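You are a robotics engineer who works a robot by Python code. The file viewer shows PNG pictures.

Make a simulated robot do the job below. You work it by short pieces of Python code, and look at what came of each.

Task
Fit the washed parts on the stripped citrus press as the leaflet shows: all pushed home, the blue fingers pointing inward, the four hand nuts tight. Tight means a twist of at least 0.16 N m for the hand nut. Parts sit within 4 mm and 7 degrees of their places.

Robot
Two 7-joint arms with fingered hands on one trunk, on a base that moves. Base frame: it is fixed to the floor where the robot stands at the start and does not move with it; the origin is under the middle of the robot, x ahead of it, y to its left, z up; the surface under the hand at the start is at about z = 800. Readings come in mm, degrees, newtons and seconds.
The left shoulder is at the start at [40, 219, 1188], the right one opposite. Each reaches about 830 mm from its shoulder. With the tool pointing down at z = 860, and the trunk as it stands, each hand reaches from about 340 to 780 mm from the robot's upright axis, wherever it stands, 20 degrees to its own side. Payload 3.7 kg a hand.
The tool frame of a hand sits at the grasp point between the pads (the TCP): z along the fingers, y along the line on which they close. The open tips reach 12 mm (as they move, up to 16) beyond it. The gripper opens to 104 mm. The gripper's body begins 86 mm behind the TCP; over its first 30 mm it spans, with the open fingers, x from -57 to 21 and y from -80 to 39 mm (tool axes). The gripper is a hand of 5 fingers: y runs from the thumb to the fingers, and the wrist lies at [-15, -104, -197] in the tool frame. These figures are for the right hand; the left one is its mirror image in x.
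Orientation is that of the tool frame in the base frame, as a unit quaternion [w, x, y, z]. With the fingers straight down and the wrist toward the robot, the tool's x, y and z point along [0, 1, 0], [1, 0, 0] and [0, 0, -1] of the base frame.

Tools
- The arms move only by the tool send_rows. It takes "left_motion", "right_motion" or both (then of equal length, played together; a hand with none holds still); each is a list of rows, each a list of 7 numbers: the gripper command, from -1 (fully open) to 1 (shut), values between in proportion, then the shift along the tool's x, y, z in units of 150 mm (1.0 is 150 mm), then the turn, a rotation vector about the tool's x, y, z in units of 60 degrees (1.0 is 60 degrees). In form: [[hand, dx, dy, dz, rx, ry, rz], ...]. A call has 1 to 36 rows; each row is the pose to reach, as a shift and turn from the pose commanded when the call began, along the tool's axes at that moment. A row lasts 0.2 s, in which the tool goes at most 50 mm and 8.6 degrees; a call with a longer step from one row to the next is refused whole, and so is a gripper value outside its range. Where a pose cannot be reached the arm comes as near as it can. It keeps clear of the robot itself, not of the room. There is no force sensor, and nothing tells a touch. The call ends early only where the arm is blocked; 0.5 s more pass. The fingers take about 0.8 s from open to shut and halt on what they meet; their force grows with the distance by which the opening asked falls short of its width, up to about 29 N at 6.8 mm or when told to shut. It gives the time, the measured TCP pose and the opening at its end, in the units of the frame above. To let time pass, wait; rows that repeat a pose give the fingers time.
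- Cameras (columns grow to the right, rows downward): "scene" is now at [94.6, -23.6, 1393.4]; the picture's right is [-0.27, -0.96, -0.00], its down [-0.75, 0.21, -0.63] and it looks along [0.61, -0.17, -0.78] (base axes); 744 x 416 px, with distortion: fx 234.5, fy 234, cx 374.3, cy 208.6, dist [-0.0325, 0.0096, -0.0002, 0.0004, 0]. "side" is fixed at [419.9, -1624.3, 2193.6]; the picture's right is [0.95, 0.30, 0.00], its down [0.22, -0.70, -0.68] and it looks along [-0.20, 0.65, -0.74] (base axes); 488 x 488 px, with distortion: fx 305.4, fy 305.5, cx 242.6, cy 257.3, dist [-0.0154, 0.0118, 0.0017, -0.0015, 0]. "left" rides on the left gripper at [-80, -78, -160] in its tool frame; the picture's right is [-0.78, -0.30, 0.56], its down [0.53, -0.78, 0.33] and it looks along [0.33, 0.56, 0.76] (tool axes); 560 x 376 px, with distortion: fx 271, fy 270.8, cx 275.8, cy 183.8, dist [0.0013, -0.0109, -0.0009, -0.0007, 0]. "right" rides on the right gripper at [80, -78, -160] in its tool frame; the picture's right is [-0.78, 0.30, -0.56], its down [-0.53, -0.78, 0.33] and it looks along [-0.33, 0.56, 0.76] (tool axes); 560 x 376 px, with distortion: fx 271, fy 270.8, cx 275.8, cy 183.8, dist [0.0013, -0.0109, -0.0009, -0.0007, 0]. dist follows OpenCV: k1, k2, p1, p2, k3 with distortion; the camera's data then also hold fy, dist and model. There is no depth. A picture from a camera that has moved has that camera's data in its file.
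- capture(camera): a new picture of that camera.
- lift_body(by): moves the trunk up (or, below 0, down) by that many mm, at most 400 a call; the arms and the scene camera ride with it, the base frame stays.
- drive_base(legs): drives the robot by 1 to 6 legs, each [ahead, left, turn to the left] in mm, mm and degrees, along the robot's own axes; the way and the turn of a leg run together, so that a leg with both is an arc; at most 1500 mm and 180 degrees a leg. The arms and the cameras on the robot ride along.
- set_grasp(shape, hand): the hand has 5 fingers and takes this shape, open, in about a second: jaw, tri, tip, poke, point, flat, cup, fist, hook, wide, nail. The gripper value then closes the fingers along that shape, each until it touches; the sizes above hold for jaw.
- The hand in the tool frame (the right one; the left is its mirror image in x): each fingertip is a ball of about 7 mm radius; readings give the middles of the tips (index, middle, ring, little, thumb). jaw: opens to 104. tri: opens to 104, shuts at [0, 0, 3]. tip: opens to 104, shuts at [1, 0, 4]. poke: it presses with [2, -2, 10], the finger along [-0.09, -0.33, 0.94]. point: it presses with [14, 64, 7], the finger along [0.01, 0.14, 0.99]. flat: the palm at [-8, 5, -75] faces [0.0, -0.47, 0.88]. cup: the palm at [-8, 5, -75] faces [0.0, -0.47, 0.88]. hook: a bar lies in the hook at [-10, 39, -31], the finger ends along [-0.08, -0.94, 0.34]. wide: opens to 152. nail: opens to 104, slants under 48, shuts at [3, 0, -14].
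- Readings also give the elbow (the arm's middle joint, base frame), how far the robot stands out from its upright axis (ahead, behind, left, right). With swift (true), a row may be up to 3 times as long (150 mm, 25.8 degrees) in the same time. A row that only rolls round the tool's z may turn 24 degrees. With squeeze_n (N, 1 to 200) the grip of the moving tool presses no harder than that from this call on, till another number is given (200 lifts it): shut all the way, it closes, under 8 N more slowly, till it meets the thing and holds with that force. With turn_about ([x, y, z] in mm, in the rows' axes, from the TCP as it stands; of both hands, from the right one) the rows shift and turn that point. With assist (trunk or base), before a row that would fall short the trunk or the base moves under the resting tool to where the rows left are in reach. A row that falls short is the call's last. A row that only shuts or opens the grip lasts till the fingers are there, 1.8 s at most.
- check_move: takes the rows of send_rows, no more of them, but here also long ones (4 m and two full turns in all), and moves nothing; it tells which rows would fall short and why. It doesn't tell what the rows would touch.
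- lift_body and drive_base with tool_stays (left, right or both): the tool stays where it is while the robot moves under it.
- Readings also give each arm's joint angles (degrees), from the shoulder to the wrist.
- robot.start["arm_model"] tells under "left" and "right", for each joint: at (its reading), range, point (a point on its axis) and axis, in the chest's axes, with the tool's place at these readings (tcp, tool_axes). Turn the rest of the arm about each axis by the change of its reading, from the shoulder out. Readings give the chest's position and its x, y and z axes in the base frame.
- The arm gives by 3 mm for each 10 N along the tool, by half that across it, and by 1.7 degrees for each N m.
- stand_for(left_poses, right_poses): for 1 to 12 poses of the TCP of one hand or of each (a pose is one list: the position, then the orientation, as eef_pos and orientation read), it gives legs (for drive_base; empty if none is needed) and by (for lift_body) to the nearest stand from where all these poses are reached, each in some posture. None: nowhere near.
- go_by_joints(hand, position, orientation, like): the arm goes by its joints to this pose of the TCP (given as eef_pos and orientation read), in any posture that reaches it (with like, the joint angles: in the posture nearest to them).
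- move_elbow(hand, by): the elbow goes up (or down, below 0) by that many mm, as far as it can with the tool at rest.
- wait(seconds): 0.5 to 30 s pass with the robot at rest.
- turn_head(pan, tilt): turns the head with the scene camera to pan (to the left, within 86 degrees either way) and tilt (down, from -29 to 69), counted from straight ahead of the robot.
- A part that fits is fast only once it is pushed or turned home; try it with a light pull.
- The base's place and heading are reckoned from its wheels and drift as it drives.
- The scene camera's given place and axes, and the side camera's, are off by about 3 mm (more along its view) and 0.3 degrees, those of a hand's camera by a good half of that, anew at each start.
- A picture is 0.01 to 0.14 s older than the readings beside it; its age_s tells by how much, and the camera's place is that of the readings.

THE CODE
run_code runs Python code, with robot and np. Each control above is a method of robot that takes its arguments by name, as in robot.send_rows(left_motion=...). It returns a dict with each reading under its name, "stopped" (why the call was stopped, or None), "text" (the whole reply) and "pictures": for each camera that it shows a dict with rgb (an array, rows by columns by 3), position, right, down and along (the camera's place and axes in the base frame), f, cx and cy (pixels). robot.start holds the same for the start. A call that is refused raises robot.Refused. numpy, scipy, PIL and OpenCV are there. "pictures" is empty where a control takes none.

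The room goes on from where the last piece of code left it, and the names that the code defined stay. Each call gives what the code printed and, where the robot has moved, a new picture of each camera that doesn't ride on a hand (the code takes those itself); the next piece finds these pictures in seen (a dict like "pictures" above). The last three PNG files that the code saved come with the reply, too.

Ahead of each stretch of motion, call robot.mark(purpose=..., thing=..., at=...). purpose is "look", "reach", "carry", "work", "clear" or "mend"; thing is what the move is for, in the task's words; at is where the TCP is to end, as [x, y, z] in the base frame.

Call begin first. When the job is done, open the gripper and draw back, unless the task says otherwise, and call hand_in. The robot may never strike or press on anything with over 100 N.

Request:
begin()

```text
The code runs in /workdir/runs/start0.
time: 0.0
left_eef_pos: [359.5, -38.3, 1275.7]
left_orientation: [0.0, 0.707, 0.707, 0.0]
left_width: 103.5
left_shape: jaw
left_fingertips: [[-5.6, 58.3, 2.9], [10.5, 59.8, 4.5], [28.1, 60.0, -0.5], [42.7, 56.4, -19.6], [-0.2, -58.7, 2.2]]
left_joint angles: [125.0, 9.6, -69.2, 98.4, 91.1, -110.4, 88.8]
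left_elbow: [293.1, 250.2, 1375.5]
right_eef_pos: [357.7, -498.4, 1267.1]
right_orientation: [-0.001, 0.707, 0.707, 0.0]
right_width: 103.6
right_shape: jaw
right_fingertips: [[5.6, 58.0, 2.7], [-11.1, 58.8, 3.6], [-28.4, 58.9, 0.2], [-42.8, 56.4, -19.5], [-0.2, -59.0, 2.5]]
right_joint angles: [25.2, 111.3, 8.1, 91.4, 110.7, -85.3, 4.3]
right_elbow: [7.0, -514.2, 1306.1]
trunk travel left (down, up): [-425.0, 46.0]
robot x, y, heading: [-0.7, 0.7, 0.1]
stands out: [435.0, 327.0, 311.0, 583.0]
chest position: [0.3, -3.1, 1187.8]
chest axes: [[1.0, 0.0, -0.001], [0.0, 1.0, 0.0023], [0.001, -0.0023, 1.0]]
head pan, tilt: [-15.6, 51.0]
at 0 s; pictures: scene, side
```

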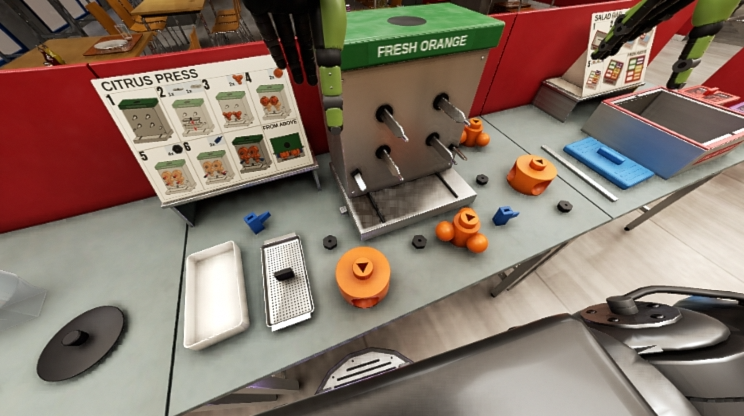

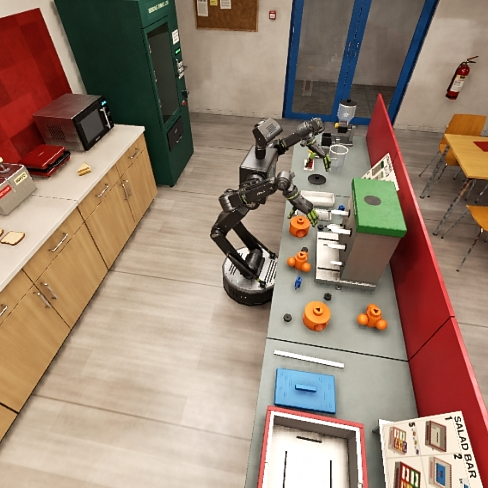

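```python
from PIL import Image
import cv2, json
print(robot.start.keys())
print(robot.start['pictures'].keys())
for k,v in robot.start['pictures'].items():
    print(k,{a:b for a,b in v.items() if a!='rgb'})
print(robot.start['arm_model'])
def crop(p,box,s,name):
    im=Image.fromarray(np.array(p['rgb'] if isinstance(p,dict) else p).astype(np.uint8)).crop(box)
    im=im.resize((im.width*s,im.height*s),Image.BICUBIC); im.save(name)
sc=robot.start['pictures']['scene']
crop(sc,(85,50,325,220),5,'a.png')
crop(sc,(310,70,600,320),4,'b.png')
L=robot.capture(camera='left');R=robot.capture(camera='right')
print(L.keys())
a=np.hstack([L['pictures']['left']['rgb'],R['pictures']['right']['rgb']])
Image.fromarray(a).save('c.png')
```

```text
dict_keys(['stopped', 'text', 'time', 'left_eef_pos', 'left_orientation', 'left_width', 'left_shape', 'left_fingertips', 'left_joint angles', 'left_elbow', 'right_eef_pos', 'right_orientation', 'right_width', 'right_shape', 'right_fingertips', 'right_joint angles', 'right_elbow', 'trunk travel left (down, up)', 'robot x, y, heading', 'stands out', 'chest position', 'chest axes', 'head pan, tilt', 'pictures', 'arm_model'])
dict_keys(['scene', 'right', 'left', 'side'])
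scene {'position': array([  94.6,  -23.6, 1393.4]), 'right': array([-0.2691, -0.9631, -0.0019]), 'down': array([-0.7489,  0.2105, -0.6283]), 'along': array([ 0.6056, -0.1677, -0.7779]), 'f': 234.5, 'cx': 374.3, 'cy': 208.6, 'fy': 234.0, 'dist': array([-0.0325,  0.0096, -0.0002,  0.0004,  0.    ]), 'model': 'radial', 'age_s': 0.075}
right {'position': array([ 280.4, -417.1, 1426.8]), 'right': array([ 0.296 , -0.7765,  0.5563]), 'down': array([-0.7774, -0.5342, -0.3321]), 'along': array([ 0.5551, -0.3341, -0.7618]), 'f': 271.0, 'cx': 275.8, 'cy': 183.8, 'fy': 270.8, 'dist': array([ 0.0013, -0.0109, -0.0009, -0.0007,  0.    ]), 'model': 'radial', 'age_s': 0.092}
left {'position': array([ 281.2, -119. , 1434.1]), 'right': array([-0.2969, -0.7753, -0.5574]), 'down': array([-0.7785,  0.5346, -0.3289]), 'along': array([ 0.553 ,  0.3363, -0.7623]), 'f': 271.0, 'cx': 275.8, 'cy': 183.8, 'fy': 270.8, 'dist': array([ 0.0013, -0.0109, -0.0009, -0.0007,  0.    ]), 'model': 'radial', 'age_s': 0.097}
side {'position': array([  419.9, -1624.3,  2193.6]), 'right': array([0.9547, 0.2976, 0.    ]), 'down': array([ 0.2192, -0.7033, -0.6762]), 'along': array([-0.2012,  0.6456, -0.7367]), 'f': 305.4, 'cx': 242.6, 'cy': 257.3, 'fy': 305.5, 'dist': array([-0.0154,  0.0118,  0.0017, -0.0015,  0.    ]), 'model': 'radial', 'age_s': 0.09}
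{'left': {'at': [125.03, 9.6, -69.24, 98.43, 91.11, -110.43, 88.77], 'range': [[-66.0, 170.0], [-23.0, 147.0], [-147.0, 147.0], [2.0, 144.0], [-164.0, 164.0], [-115.0, 115.0], [-172.0, 172.0]], 'point': [[38.8, 153.3, 0.3], [38.8, 221.8, 0.1], [115.6, 237.8, 54.0], [293.2, 256.7, 187.4], [290.8, 169.7, 227.3], [252.3, -16.7, 286.0], [285.4, -16.8, 242.1]], 'axis': [[0.0, -1.0, 0.0023], [-0.5748, 0.0018, 0.8183], [-0.8068, -0.1681, -0.5664], [0.5859, -0.3511, -0.7304], [0.1936, 0.9358, -0.2946], [-0.7981, -0.0244, -0.602], [-0.6022, 0.0028, 0.7983]], 'slides': [False, False, False, False, False, False, False], 'tcp': [356.8, -32.4, 88.9], 'tool_axes': [[-0.0007, 1.0, -0.004], [1.0, 0.0007, 0.0005], [0.0005, -0.004, -1.0]]}, 'right': {'at': [25.23, 111.32, 8.13, 91.4, 110.73, -85.3, 4.27], 'range': [[-66.0, 170.0], [-23.0, 147.0], [-147.0, 147.0], [2.0, 144.0], [-164.0, 164.0], [-115.0, 115.0], [-172.0, 172.0]], 'point': [[38.8, -147.9, 1.0], [38.8, -216.5, 1.1], [24.1, -305.0, 32.6], [6.4, -510.7, 116.9], [82.6, -522.2, 173.8], [250.3, -507.2, 280.0], [283.5, -507.4, 236.1]], 'axis': [[0.0, -1.0, 0.0023], [-0.9042, -0.001, -0.4271], [-0.1553, -0.9308, 0.3308], [-0.5217, 0.3616, 0.7727], [0.8424, 0.0753, 0.5336], [0.0586, -0.9971, 0.0482], [0.6029, -0.0031, -0.7978]], 'slides': [False, False, False, False, False, False, False], 'tcp': [355.0, -493.0, 82.8], 'tool_axes': [[0.0008, 1.0, -0.0033], [1.0, -0.0008, 0.0014], [0.0014, -0.0033, -1.0]]}}
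dict_keys(['stopped', 'text', 'taken', 'pictures'])
at 0 s; pictures: a.png, b.png, c.png
```

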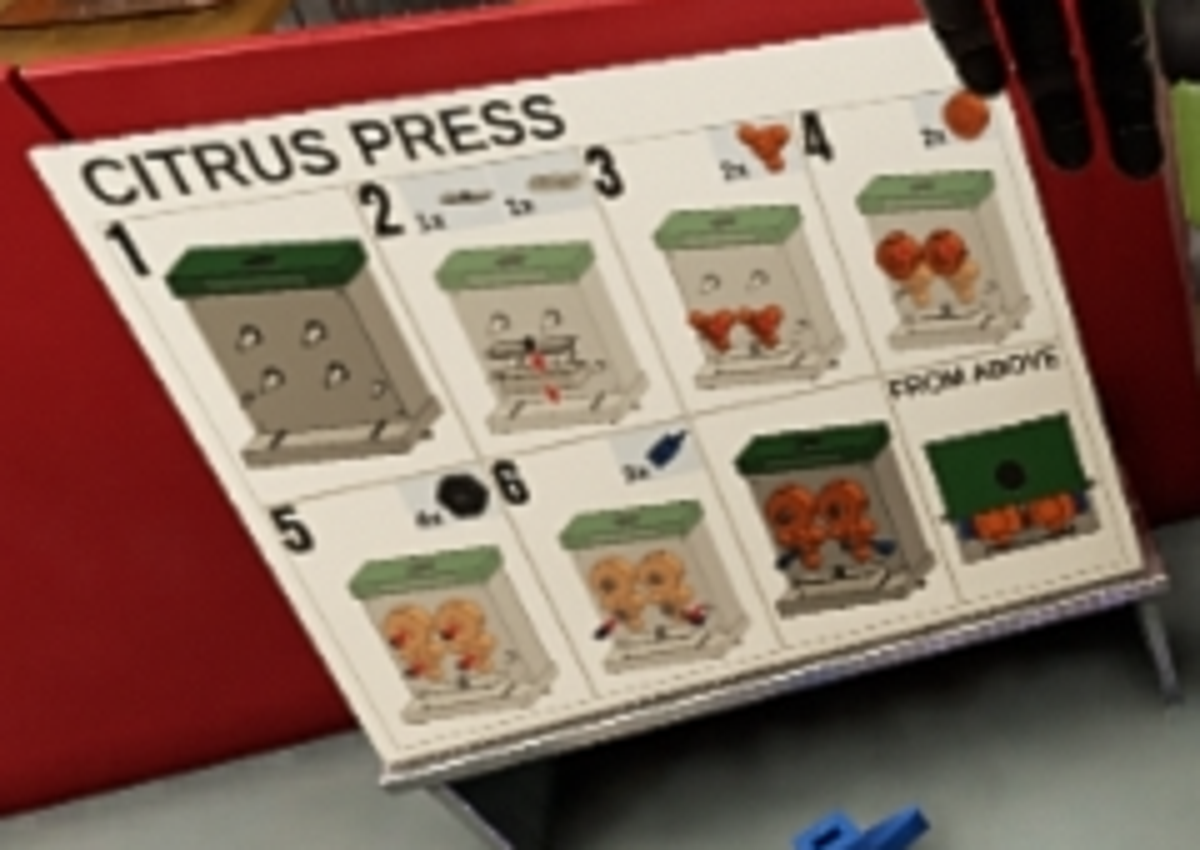

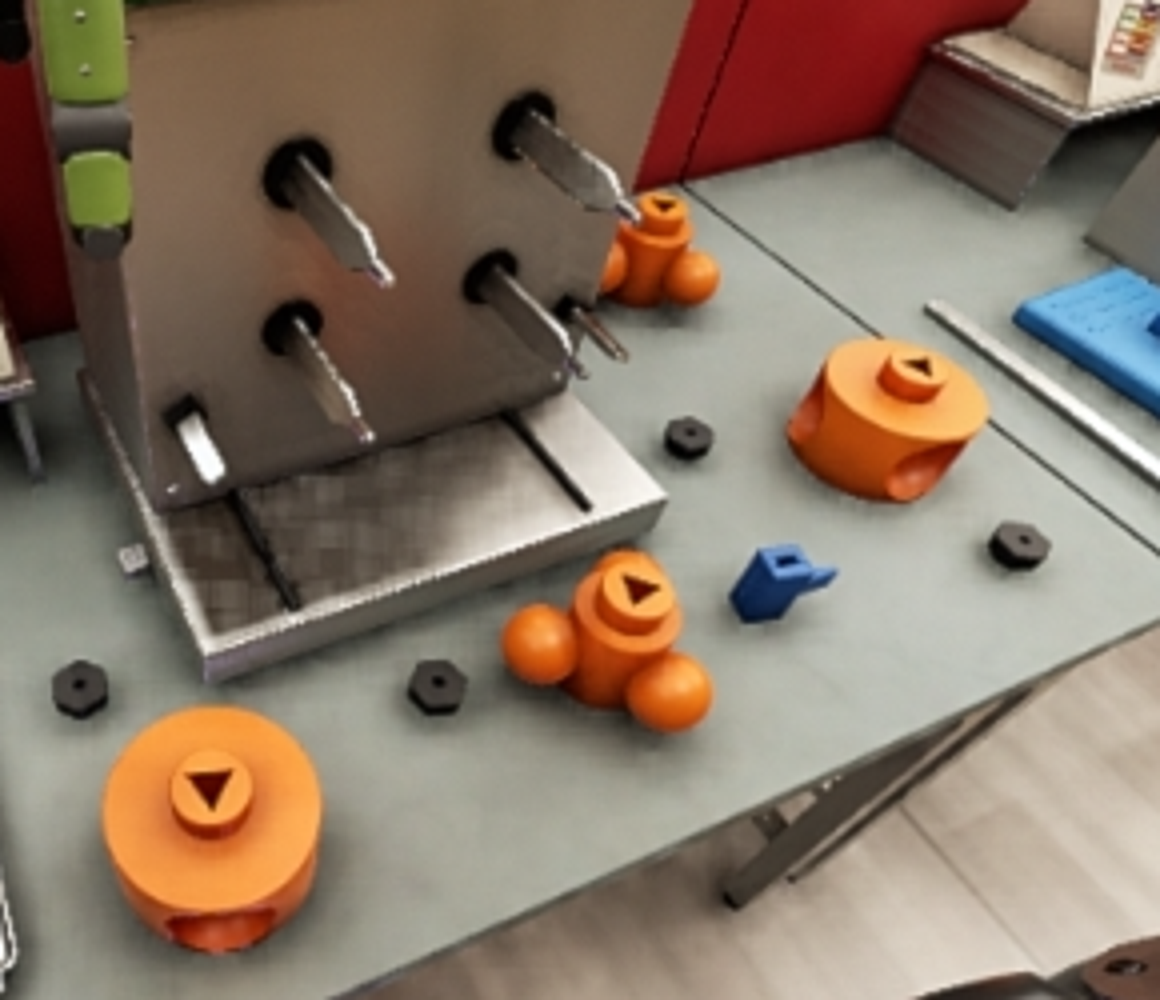

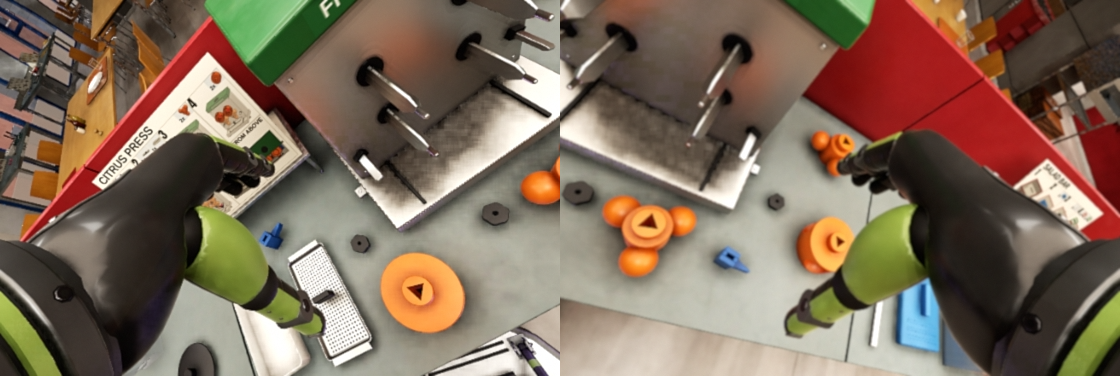

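```python
from scipy.spatial.transform import Rotation as Rot
from scipy.optimize import least_squares
np.set_printoptions(precision=1,suppress=True,linewidth=160)
def Kd(p):
    return np.array([[p['f'],0,p['cx']],[0,p.get('fy',p['f']),p['cy']],[0,0,1.]]),np.array(p.get('dist',np.zeros(5)),float)
def Rc(p): return np.array([p['right'],p['down'],p['along']],float)
def proj(p,X):
    X=np.atleast_2d(np.array(X,float)); K,d=Kd(p)
    Y=(X-p['position'])@Rc(p).T
    return cv2.projectPoints(Y.reshape(-1,1,3),np.zeros(3),np.zeros(3),K,d)[0].reshape(-1,2)
def ray(p,uv):
    K,d=Kd(p)
    n=cv2.undistortPointsIter(np.array(uv,float).reshape(-1,1,2),K,d,None,None,(3,50,1e-9)).reshape(2)
    v=Rc(p).T@np.array([n[0],n[1],1]); return v/np.linalg.norm(v)
def onpl(p,uv,val,ax=2):
    v=ray(p,uv); t=(val-p['position'][ax])/v[ax]; return p['position']+t*v
def tri(obs):
    A=np.zeros((3,3));b=np.zeros(3)
    for p,uv in obs:
        v=ray(p,uv);M=np.eye(3)-np.outer(v,v);w=1
        A+=M;b+=M@p['position']
    X=np.linalg.solve(A,b)
    r=least_squares(lambda X:np.concatenate([proj(p,X)[0]-uv for p,uv in obs]),X)
    return r.x,r.fun
def zoom(p,box,s,name=None,pts=None,grid=10,lines=None,gain=1.0,gamma=1.0):
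    rgb=np.array(p['rgb']).astype(np.uint8)
    x0,y0,x1,y1=box
    M=np.array([[s,0,(0.5-x0)*s-0.5],[0,s,(0.5-y0)*s-0.5]],float)
    im=cv2.warpAffine(rgb,M,((x1-x0)*s,(y1-y0)*s),flags=cv2.INTER_CUBIC)
    if gain!=1 or gamma!=1: im=(np.clip((im/255.*gain),0,1)**gamma*255).astype(np.uint8)
    T=lambda u:(int(round(((u[0]-x0+0.5)*s-0.5)*16)),int(round(((u[1]-y0+0.5)*s-0.5)*16)))
    if grid:
        for x in range((x0//grid+1)*grid,x1,grid):
            X=T((x,0))[0]//16; cv2.line(im,(X,0),(X,8),(255,255,0),1); cv2.putText(im,str(x),(X-12,20),0,0.4,(0,255,255),1)
            for y in range((y0//grid+1)*grid,y1,grid):
                Y=T((0,y))[1]//16; cv2.circle(im,(X,Y),1,(0,255,255),-1)
        for y in range((y0//grid+1)*grid,y1,grid):
            Y=T((0,y))[1]//16; cv2.line(im,(0,Y),(8,Y),(255,255,0),1); cv2.putText(im,str(y),(10,Y+4),0,0.4,(0,255,255),1)
    if pts is not None:
        for u in proj(p,pts): cv2.circle(im,T(u),3*16,(0,255,0),1,cv2.LINE_AA,4)
    if lines is not None:
        for ln in lines:
            u=proj(p,ln)
            if np.abs(u).max()>5000: continue
            cv2.polylines(im,[np.array([T(a) for a in u],np.int32)],False,(0,255,0),1,cv2.LINE_AA,4)
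    if name: Image.fromarray(im).save(name)
    return im
S0=robot.start['pictures']['scene'];D0=robot.start['pictures']['side'];L0=L['pictures']['left'];R0=R['pictures']['right']
zoom(L0,(250,0,560,260),4,'a.png',grid=20)
zoom(R0,(0,0,320,300),4,'b.png',grid=20)
zoom(D0,(265,170,415,350),7,'c.png',grid=10)
```

```text
at 0 s; pictures: a.png, b.png, c.png
```

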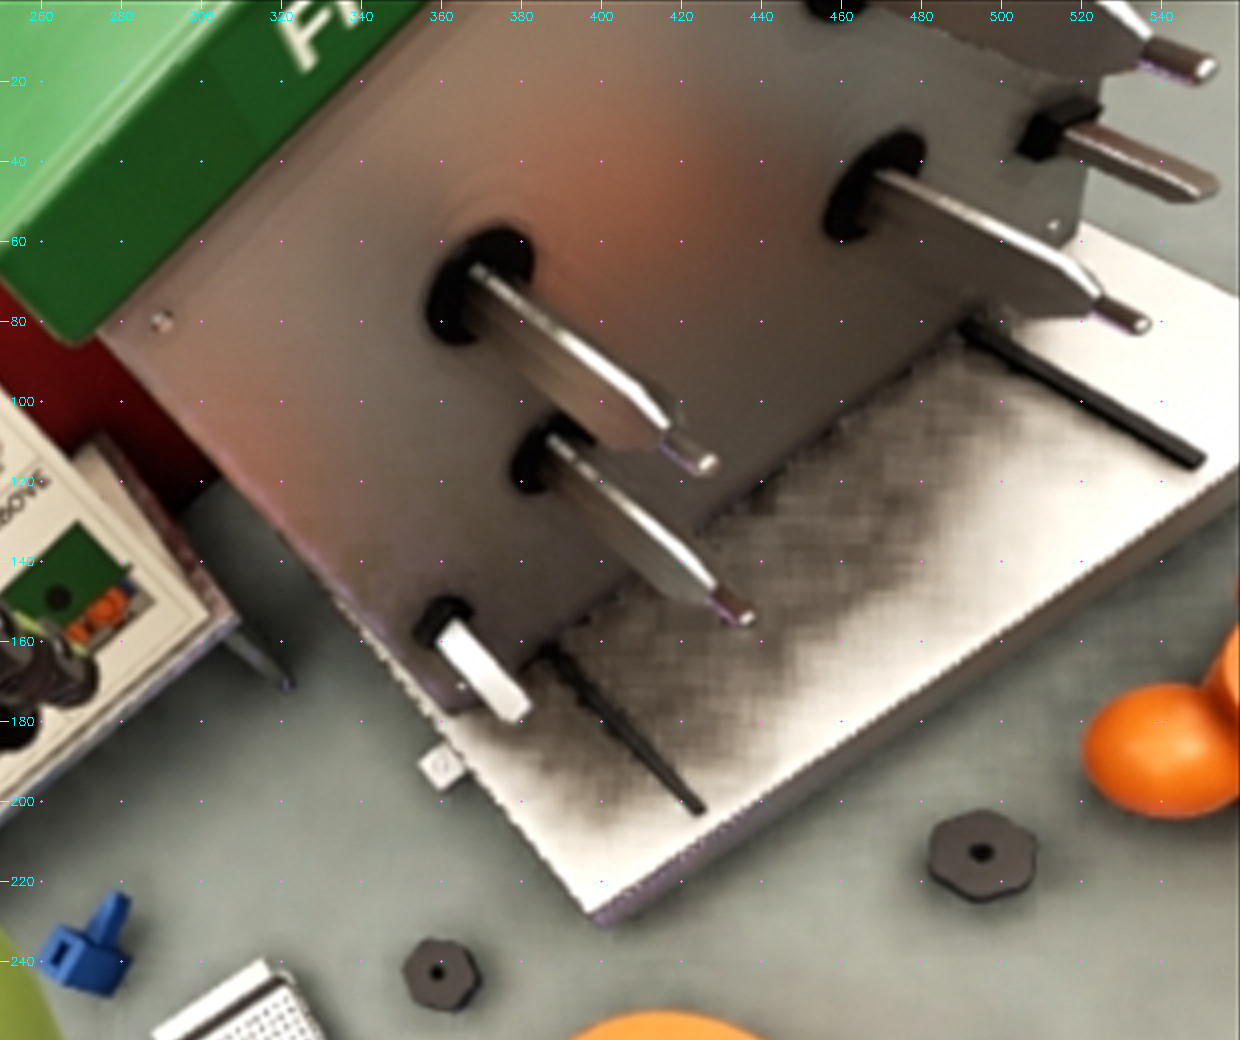

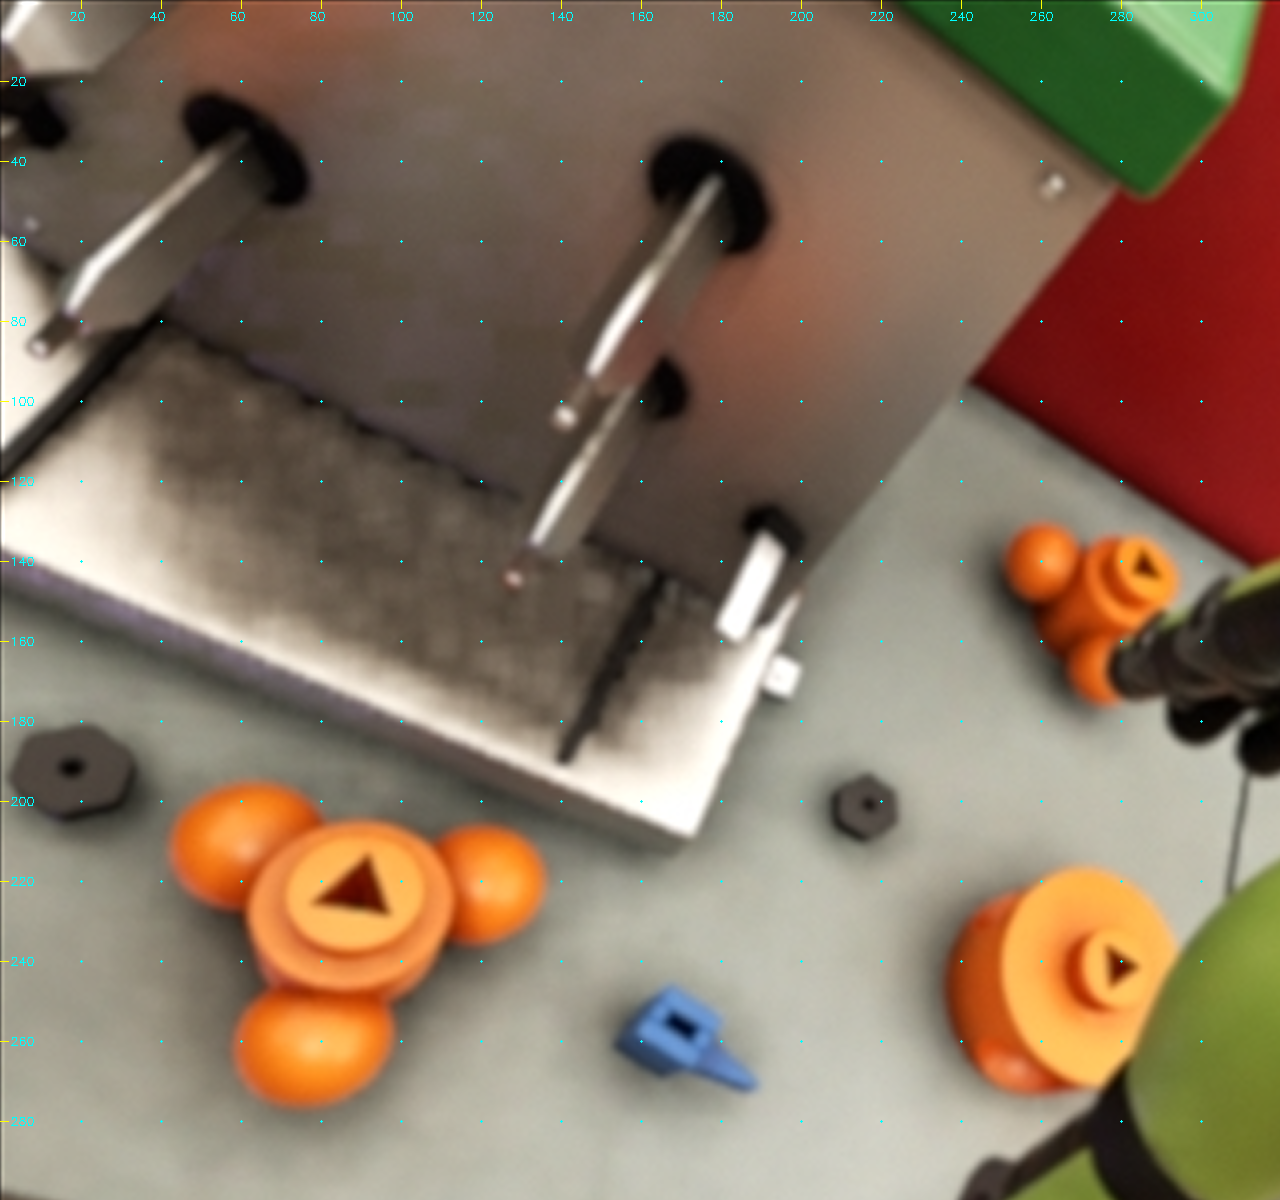

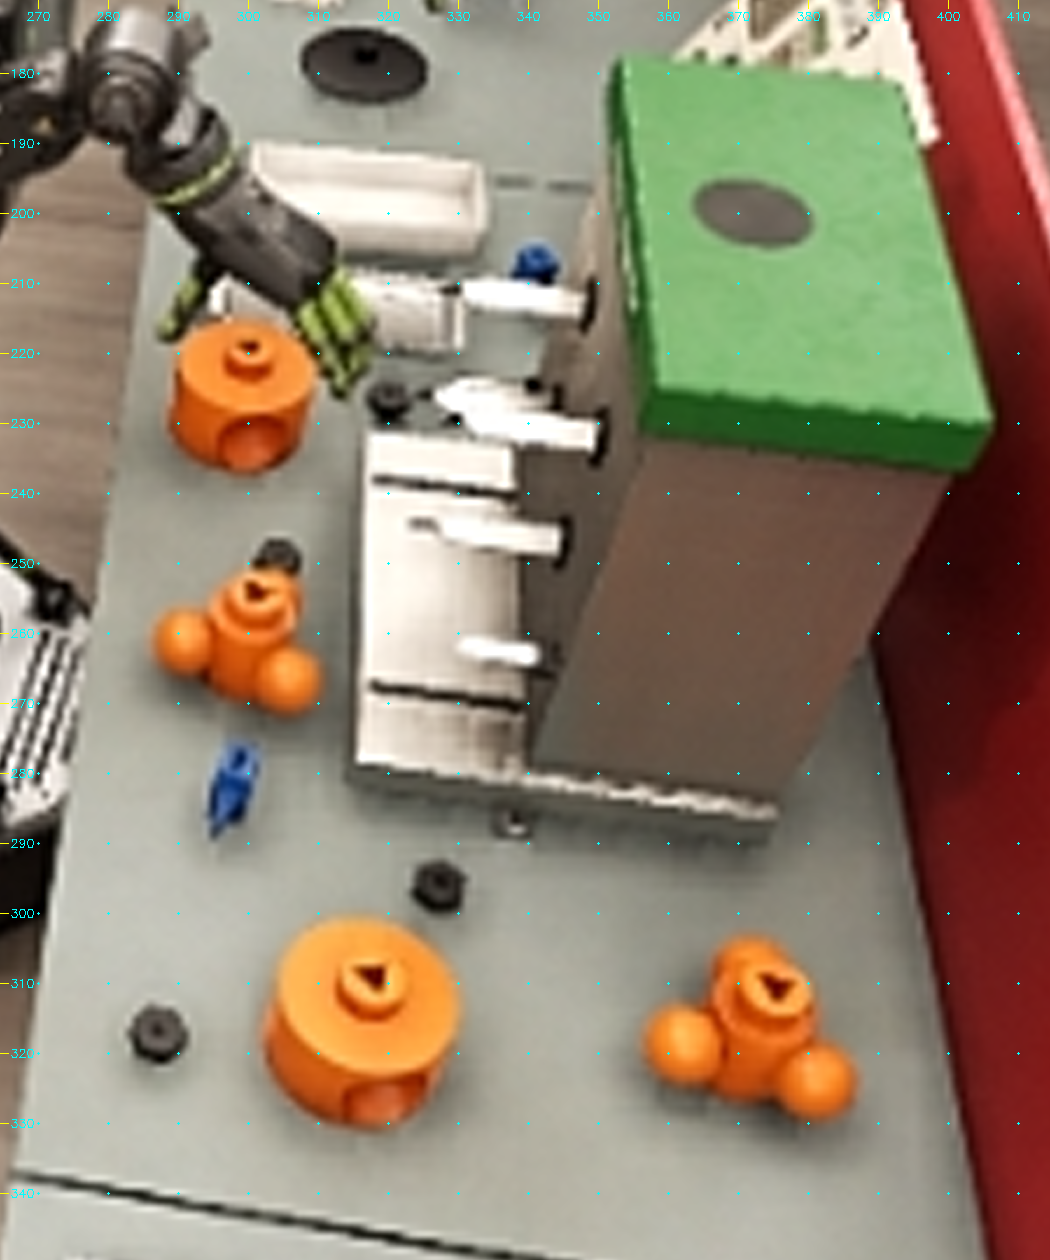

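```python
zoom(S0,(335,80,495,250),7,'a.png')
zoom(S0,(170,195,400,360),5,'b.png')
zoom(S0,(400,105,590,265),6,'c.png')
```

```text
at 0 s; pictures: a.png, b.png, c.png
```

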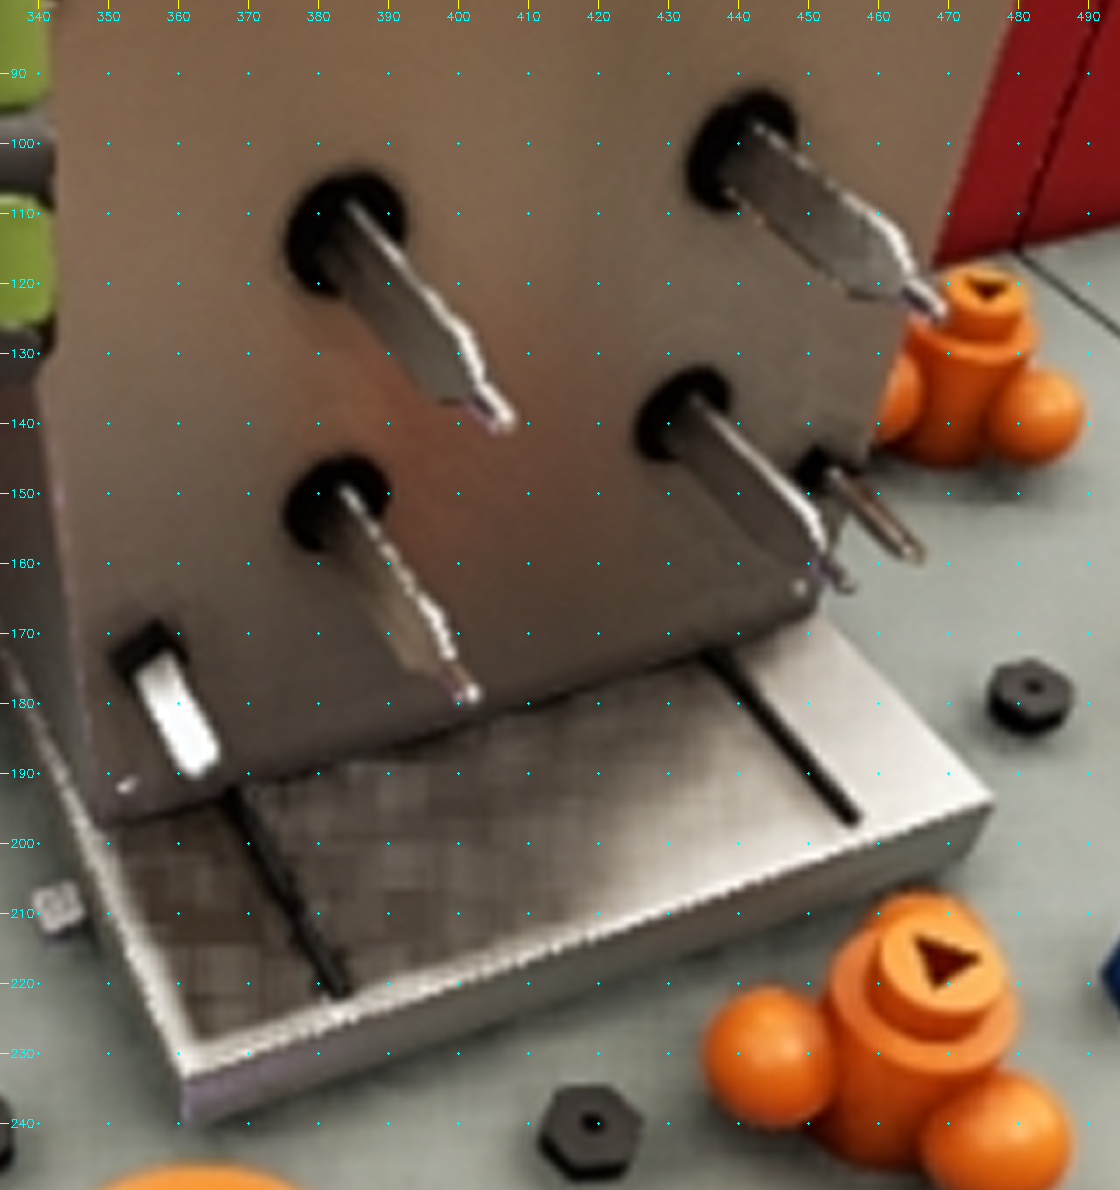

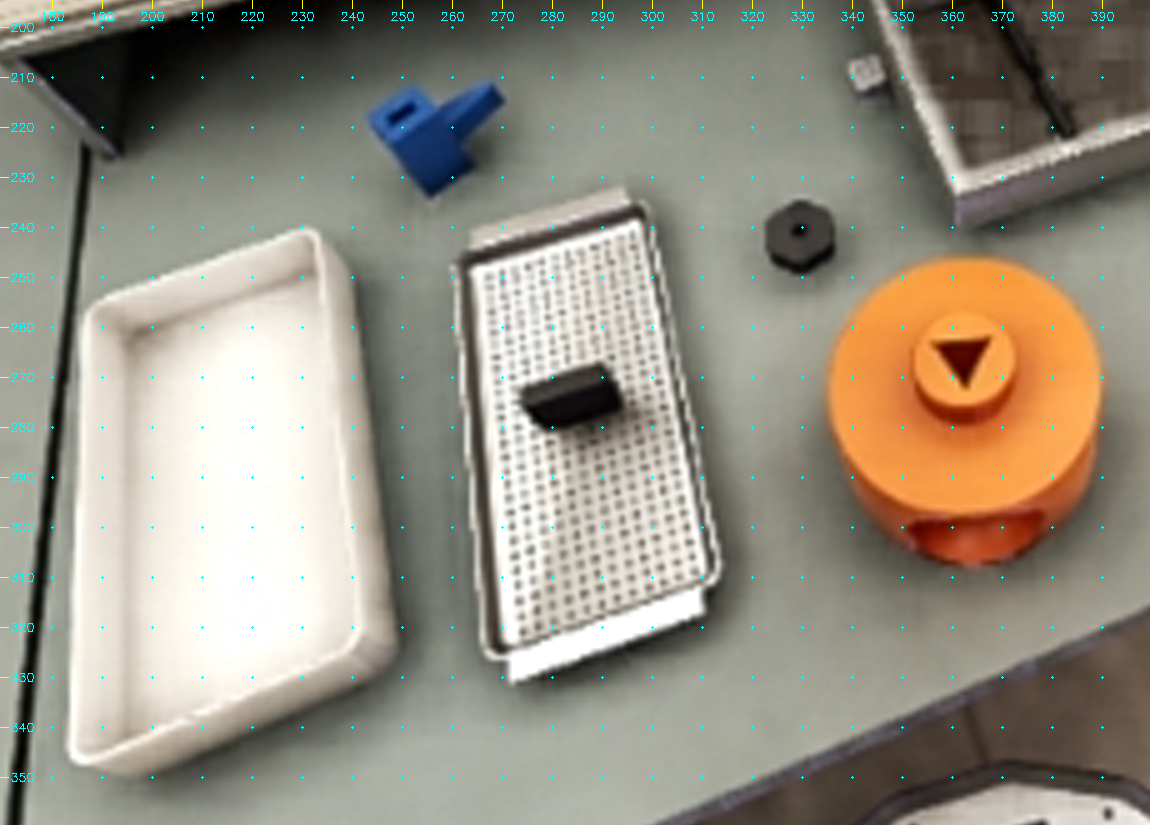

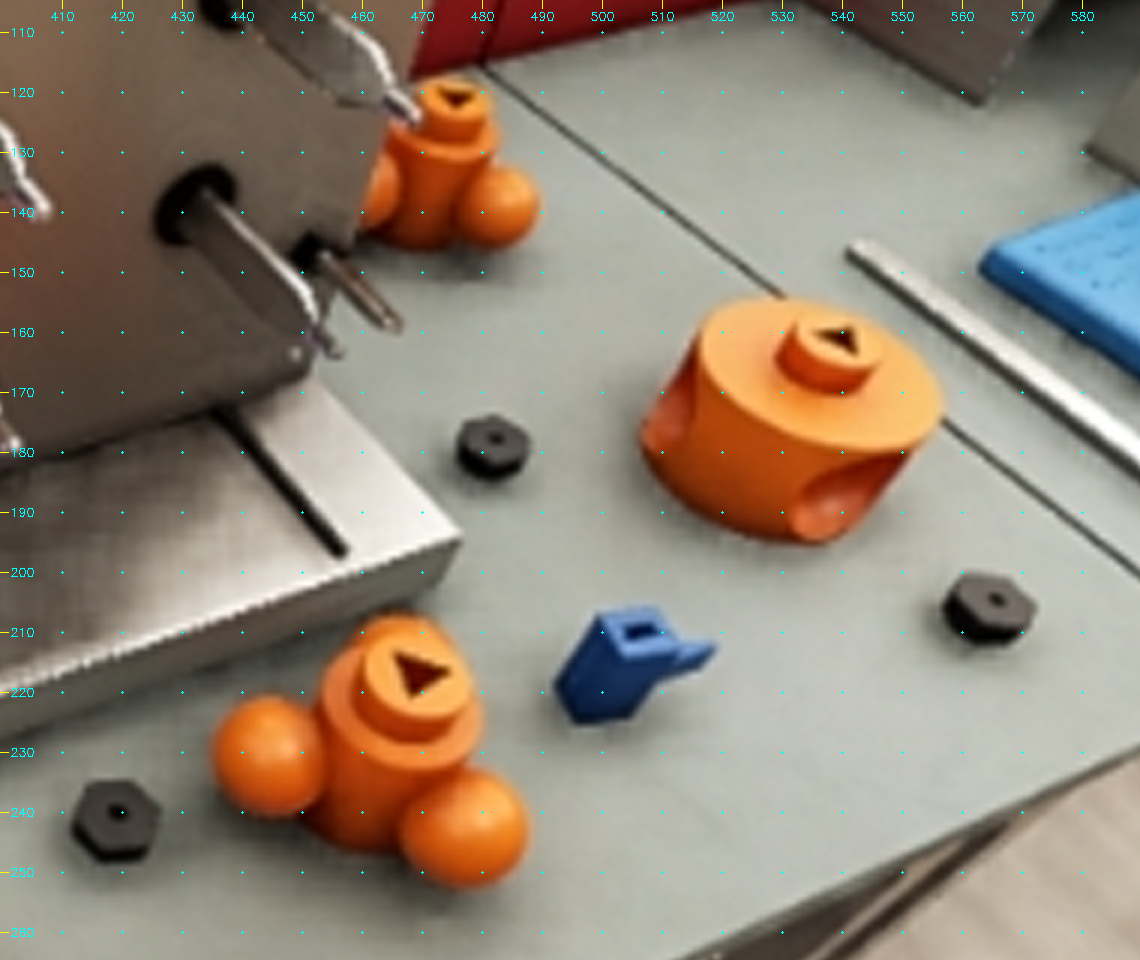

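```python
def Z(box,s,X,Y): return np.array([box[0]+(X+.5)/s-.5,box[1]+(Y+.5)/s-.5])
sa=lambda X,Y:(S0,Z((335,80),7,X,Y)); sb=lambda X,Y:(S0,Z((170,195),5,X,Y)); scc=lambda X,Y:(S0,Z((400,105),6,X,Y))
la=lambda X,Y:(L0,Z((250,0),4,X,Y)); ra=lambda X,Y:(R0,Z((0,0),4,X,Y)); da=lambda X,Y:(D0,Z((265,170),7,X,Y))
F={'ULtip':[sa(503,422),la(707,462)],
'URtip':[sa(938,310),la(1207,67),ra(565,414)],
'LLtip':[sa(470,695),la(746,618),ra(40,346)],
'LRtip':[sa(845,585),la(1141,324),ra(513,577),da(410,523)],
'ULcol':[sa(345,233),la(480,285),da(588,303)],
'URcol':[sa(742,150),ra(709,193),da(600,436)],
'LLcol':[sa(337,503),ra(246,150)],
'LRcol':[sa(683,413),la(873,186),da(565,542)],
'baseFL':[sa(187,1077),la(593,912),da(367,433)],
'baseFR':[sa(995,800),ra(695,836),da(358,762)],
'railL':[sa(342,995),la(700,810),da(372,480)],
'railR':[sa(853,820),la(1200,462),ra(564,762),da(369,686)],
'scrL':[sa(125,787),la(461,686),ra(31,224)],
'scrR':[sa(800,587),la(1053,226)],
'nutA':[sb(798,231),la(437,973)],
'nutB':[scc(117,812),la(981,852),ra(71,767)],
'nutC':[scc(495,438),ra(869,804),da(439,882)],
'nutD':[scc(996,599),da(158,1030)],
'rot1':[scc(419,673),ra(358,892),da(255,592)],
'rot2':[scc(456,97),ra(1146,567),da(776,985)],
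'drum2':[scc(841,338),ra(1118,966),da(372,974)],
'fin2':[scc(641,631),ra(682,1025),da(240,755)],
'fin1':[sb(401,112),la(61,953)],
'pegL':[sa(203,763),la(515,710)],
'pegR':[sa(912,553),la(1203,189),ra(730,632),da(458,648)],
'pegLb':[sa(150,657),la(443,620),ra(40,118)],
'pegRb':[sa(820,470),la(1055,128),ra(773,535)],
'tabL':[sa(57,905),la(442,766)],
}
P={}
for k,o in F.items():
    X,r=tri(o);P[k]=X;print(k,X,r)
```

```text
ULtip [ 472.6 -195.  1110.1] [-0.9 -0.2  0.4 -0.1]
URtip [ 490.1 -347.4 1114. ] [-0.5 -1.  -0.7 -1.  -1.   1.8]
LLtip [ 471.7 -193.9 1002.7] [-1.  -0.6 -0.3 -1.2 -0.7  1.3]
LRtip [ 490.5 -347.7 1001.3] [-0.6 -0.6 -0.5 -0.7 -0.4  1.5  0.2 -0.7]
ULcol [ 586.4 -180.9 1111.2] [-1.1 -0.2  0.5 -0.2 -0.4  0.2]
URcol [ 605.8 -333.2 1114.3] [-1.5 -1.8 -0.1  1.3 -0.3 -0.8]
LLcol [ 584.6 -181.  1005.2] [-0.7 -1.2 -0.2  0.7]
LRcol [ 606.6 -335.1  997.7] [-1.   0.3  0.3 -0.4 -0.6 -0. ]
baseFL [442.3 -80.3 849.5] [-0.8  0.4  0.5 -0.6 -0.5 -0.6]
baseFR [ 494.7 -470.5  844.9] [-0.9 -0.6  0.1  0.9  0.3 -0.4]
railL [ 459.7 -148.8  856. ] [-0.8  0.3  0.5 -0.4  0.2 -0.5]
railR [ 490.8 -395.7  854.4] [-0.3  0.1 -0.4 -0.9 -0.4  1.1  0.1 -0.4]
scrL [577.  -86.6 877.9] [-0.8 -0.2  0.1 -0.9 -0.4  0.6]
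scrR [ 612.1 -422.1  883. ] [-0.8 -0.   0.3 -0.1]
nutA [455.3   8.6 832.6] [-0.7 -0.2  0.5 -0. ]
nutB [ 393.6 -235.2  825.2] [-0.6  0.1 -0.1 -1.  -0.4  0.7]
nutC [ 575.6 -551.3  820.6] [-0.5 -0.4  0.   0.7  0.6 -0.3]
nutD [ 390.3 -749.5  818.8] [ 0.1  0.1  0.2 -0. ]
rot1 [ 385.  -362.9  900.8] [-0.5 -0.4  0.1  0.6  0.4 -0.4]
rot2 [ 805.  -632.7  899.4] [-0.8 -0.7  0.1  0.8  0.1 -0.2]
drum2 [ 530.2 -709.6  899.1] [-0.6 -0.7 -0.1  0.9  0.5 -0. ]
fin2 [ 402.6 -509.6  861.1] [-0.5 -0.7 -0.1  0.6  0.1  0.2]
fin1 [564.8 208.9 874.4] [-0.5 -0.3  0.6 -0. ]
pegL [ 507.3 -105.8  957.5] [-1.3 -0.4  0.9 -0.1]
pegR [ 549.4 -424.8  951.7] [-0.6 -0.  -0.3 -0.9 -0.7  1.2  0.6 -0.3]
pegLb [ 577.8 -100.9  950.2] [-1.4 -0.6 -0.3 -2.  -1.1  1.7]
pegRb [ 612.3 -415.6  950.8] [-0.3  0.1 -0.1 -0.5 -0.3  0.4]
tabL [564.  -49.4 824.8] [-0.6 -0.2  0.5 -0. ]
at 0 s; pictures: none, as the robot has not moved
```

```python
def ortho(p,O,ex,ey,w,h,res=1.0,name=None,grid=50,lab=None):
    O,ex,ey=map(lambda a:np.array(a,float),(O,ex,ey))
    a=np.arange(w[0],w[1],res);b=np.arange(h[0],h[1],res)
    A,B=np.meshgrid(a,b)
    X=O+A[...,None]*ex+B[...,None]*ey
    u=fproj(p,X.reshape(-1,3)).reshape(len(b),len(a),2).astype(np.float32)
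    im=cv2.remap(np.array(p['rgb']).astype(np.uint8),u[...,0],u[...,1],cv2.INTER_CUBIC)
    if grid:
        for x in np.arange(np.ceil(w[0]/grid)*grid,w[1],grid):
            X=int(round((x-w[0])/res)); cv2.putText(im,'%d'%x,(X-12,12),0,0.4,(0,255,255),1)
            for y in np.arange(np.ceil(h[0]/grid)*grid,h[1],grid):
                cv2.circle(im,(X,int(round((y-h[0])/res))),1,(0,255,255),-1)
        for y in np.arange(np.ceil(h[0]/grid)*grid,h[1],grid):
            cv2.putText(im,'%d'%y,(2,int(round((y-h[0])/res))+4),0,0.4,(0,255,255),1)
    if name: Image.fromarray(im).save(name)
    return im
def fproj(p,X):
    Y=(np.atleast_2d(X)-p['position'])@Rc(p).T
    z=np.where(Y[:,2]>1,Y[:,2],1e-3)
    x=np.clip(Y[:,0]/z,-3,3);y=np.clip(Y[:,1]/z,-3,3)
    k1,k2,p1,p2,k3=p['dist']; r2=x*x+y*y; g=1+k1*r2+k2*r2*r2+k3*r2**3
    return np.stack([p['f']*(x*g+2*p1*x*y+p2*(r2+2*x*x))+p['cx'],p['fy']*(y*g+p1*(r2+2*y*y)+2*p2*x*y)+p['cy']],1)
ortho(S0,[0,0,806],[0,-1,0],[-1,0,0],(-500,1000),(-1000,-100),1.2,'a.png',100)
zoom(D0,(190,90,420,350),5,'b.png',grid=0)
# leaflet corners
c=[Z((85,50),5,*q) for q in [(28,150),(940,22),(1160,570),(385,775)]]
H=cv2.getPerspectiveTransform(np.float32(c),np.float32([[0,0],[1400,0],[1400,990],[0,990]]))
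acc=np.mean([robot.capture(camera='scene')['pictures']['scene']['rgb'].astype(float) for i in range(6)],0).astype(np.uint8)
Image.fromarray(cv2.warpPerspective(acc,H,(1400,990),flags=cv2.INTER_LANCZOS4)).save('c.png')
```

```text
at 0 s; pictures: a.png, b.png, c.png
```

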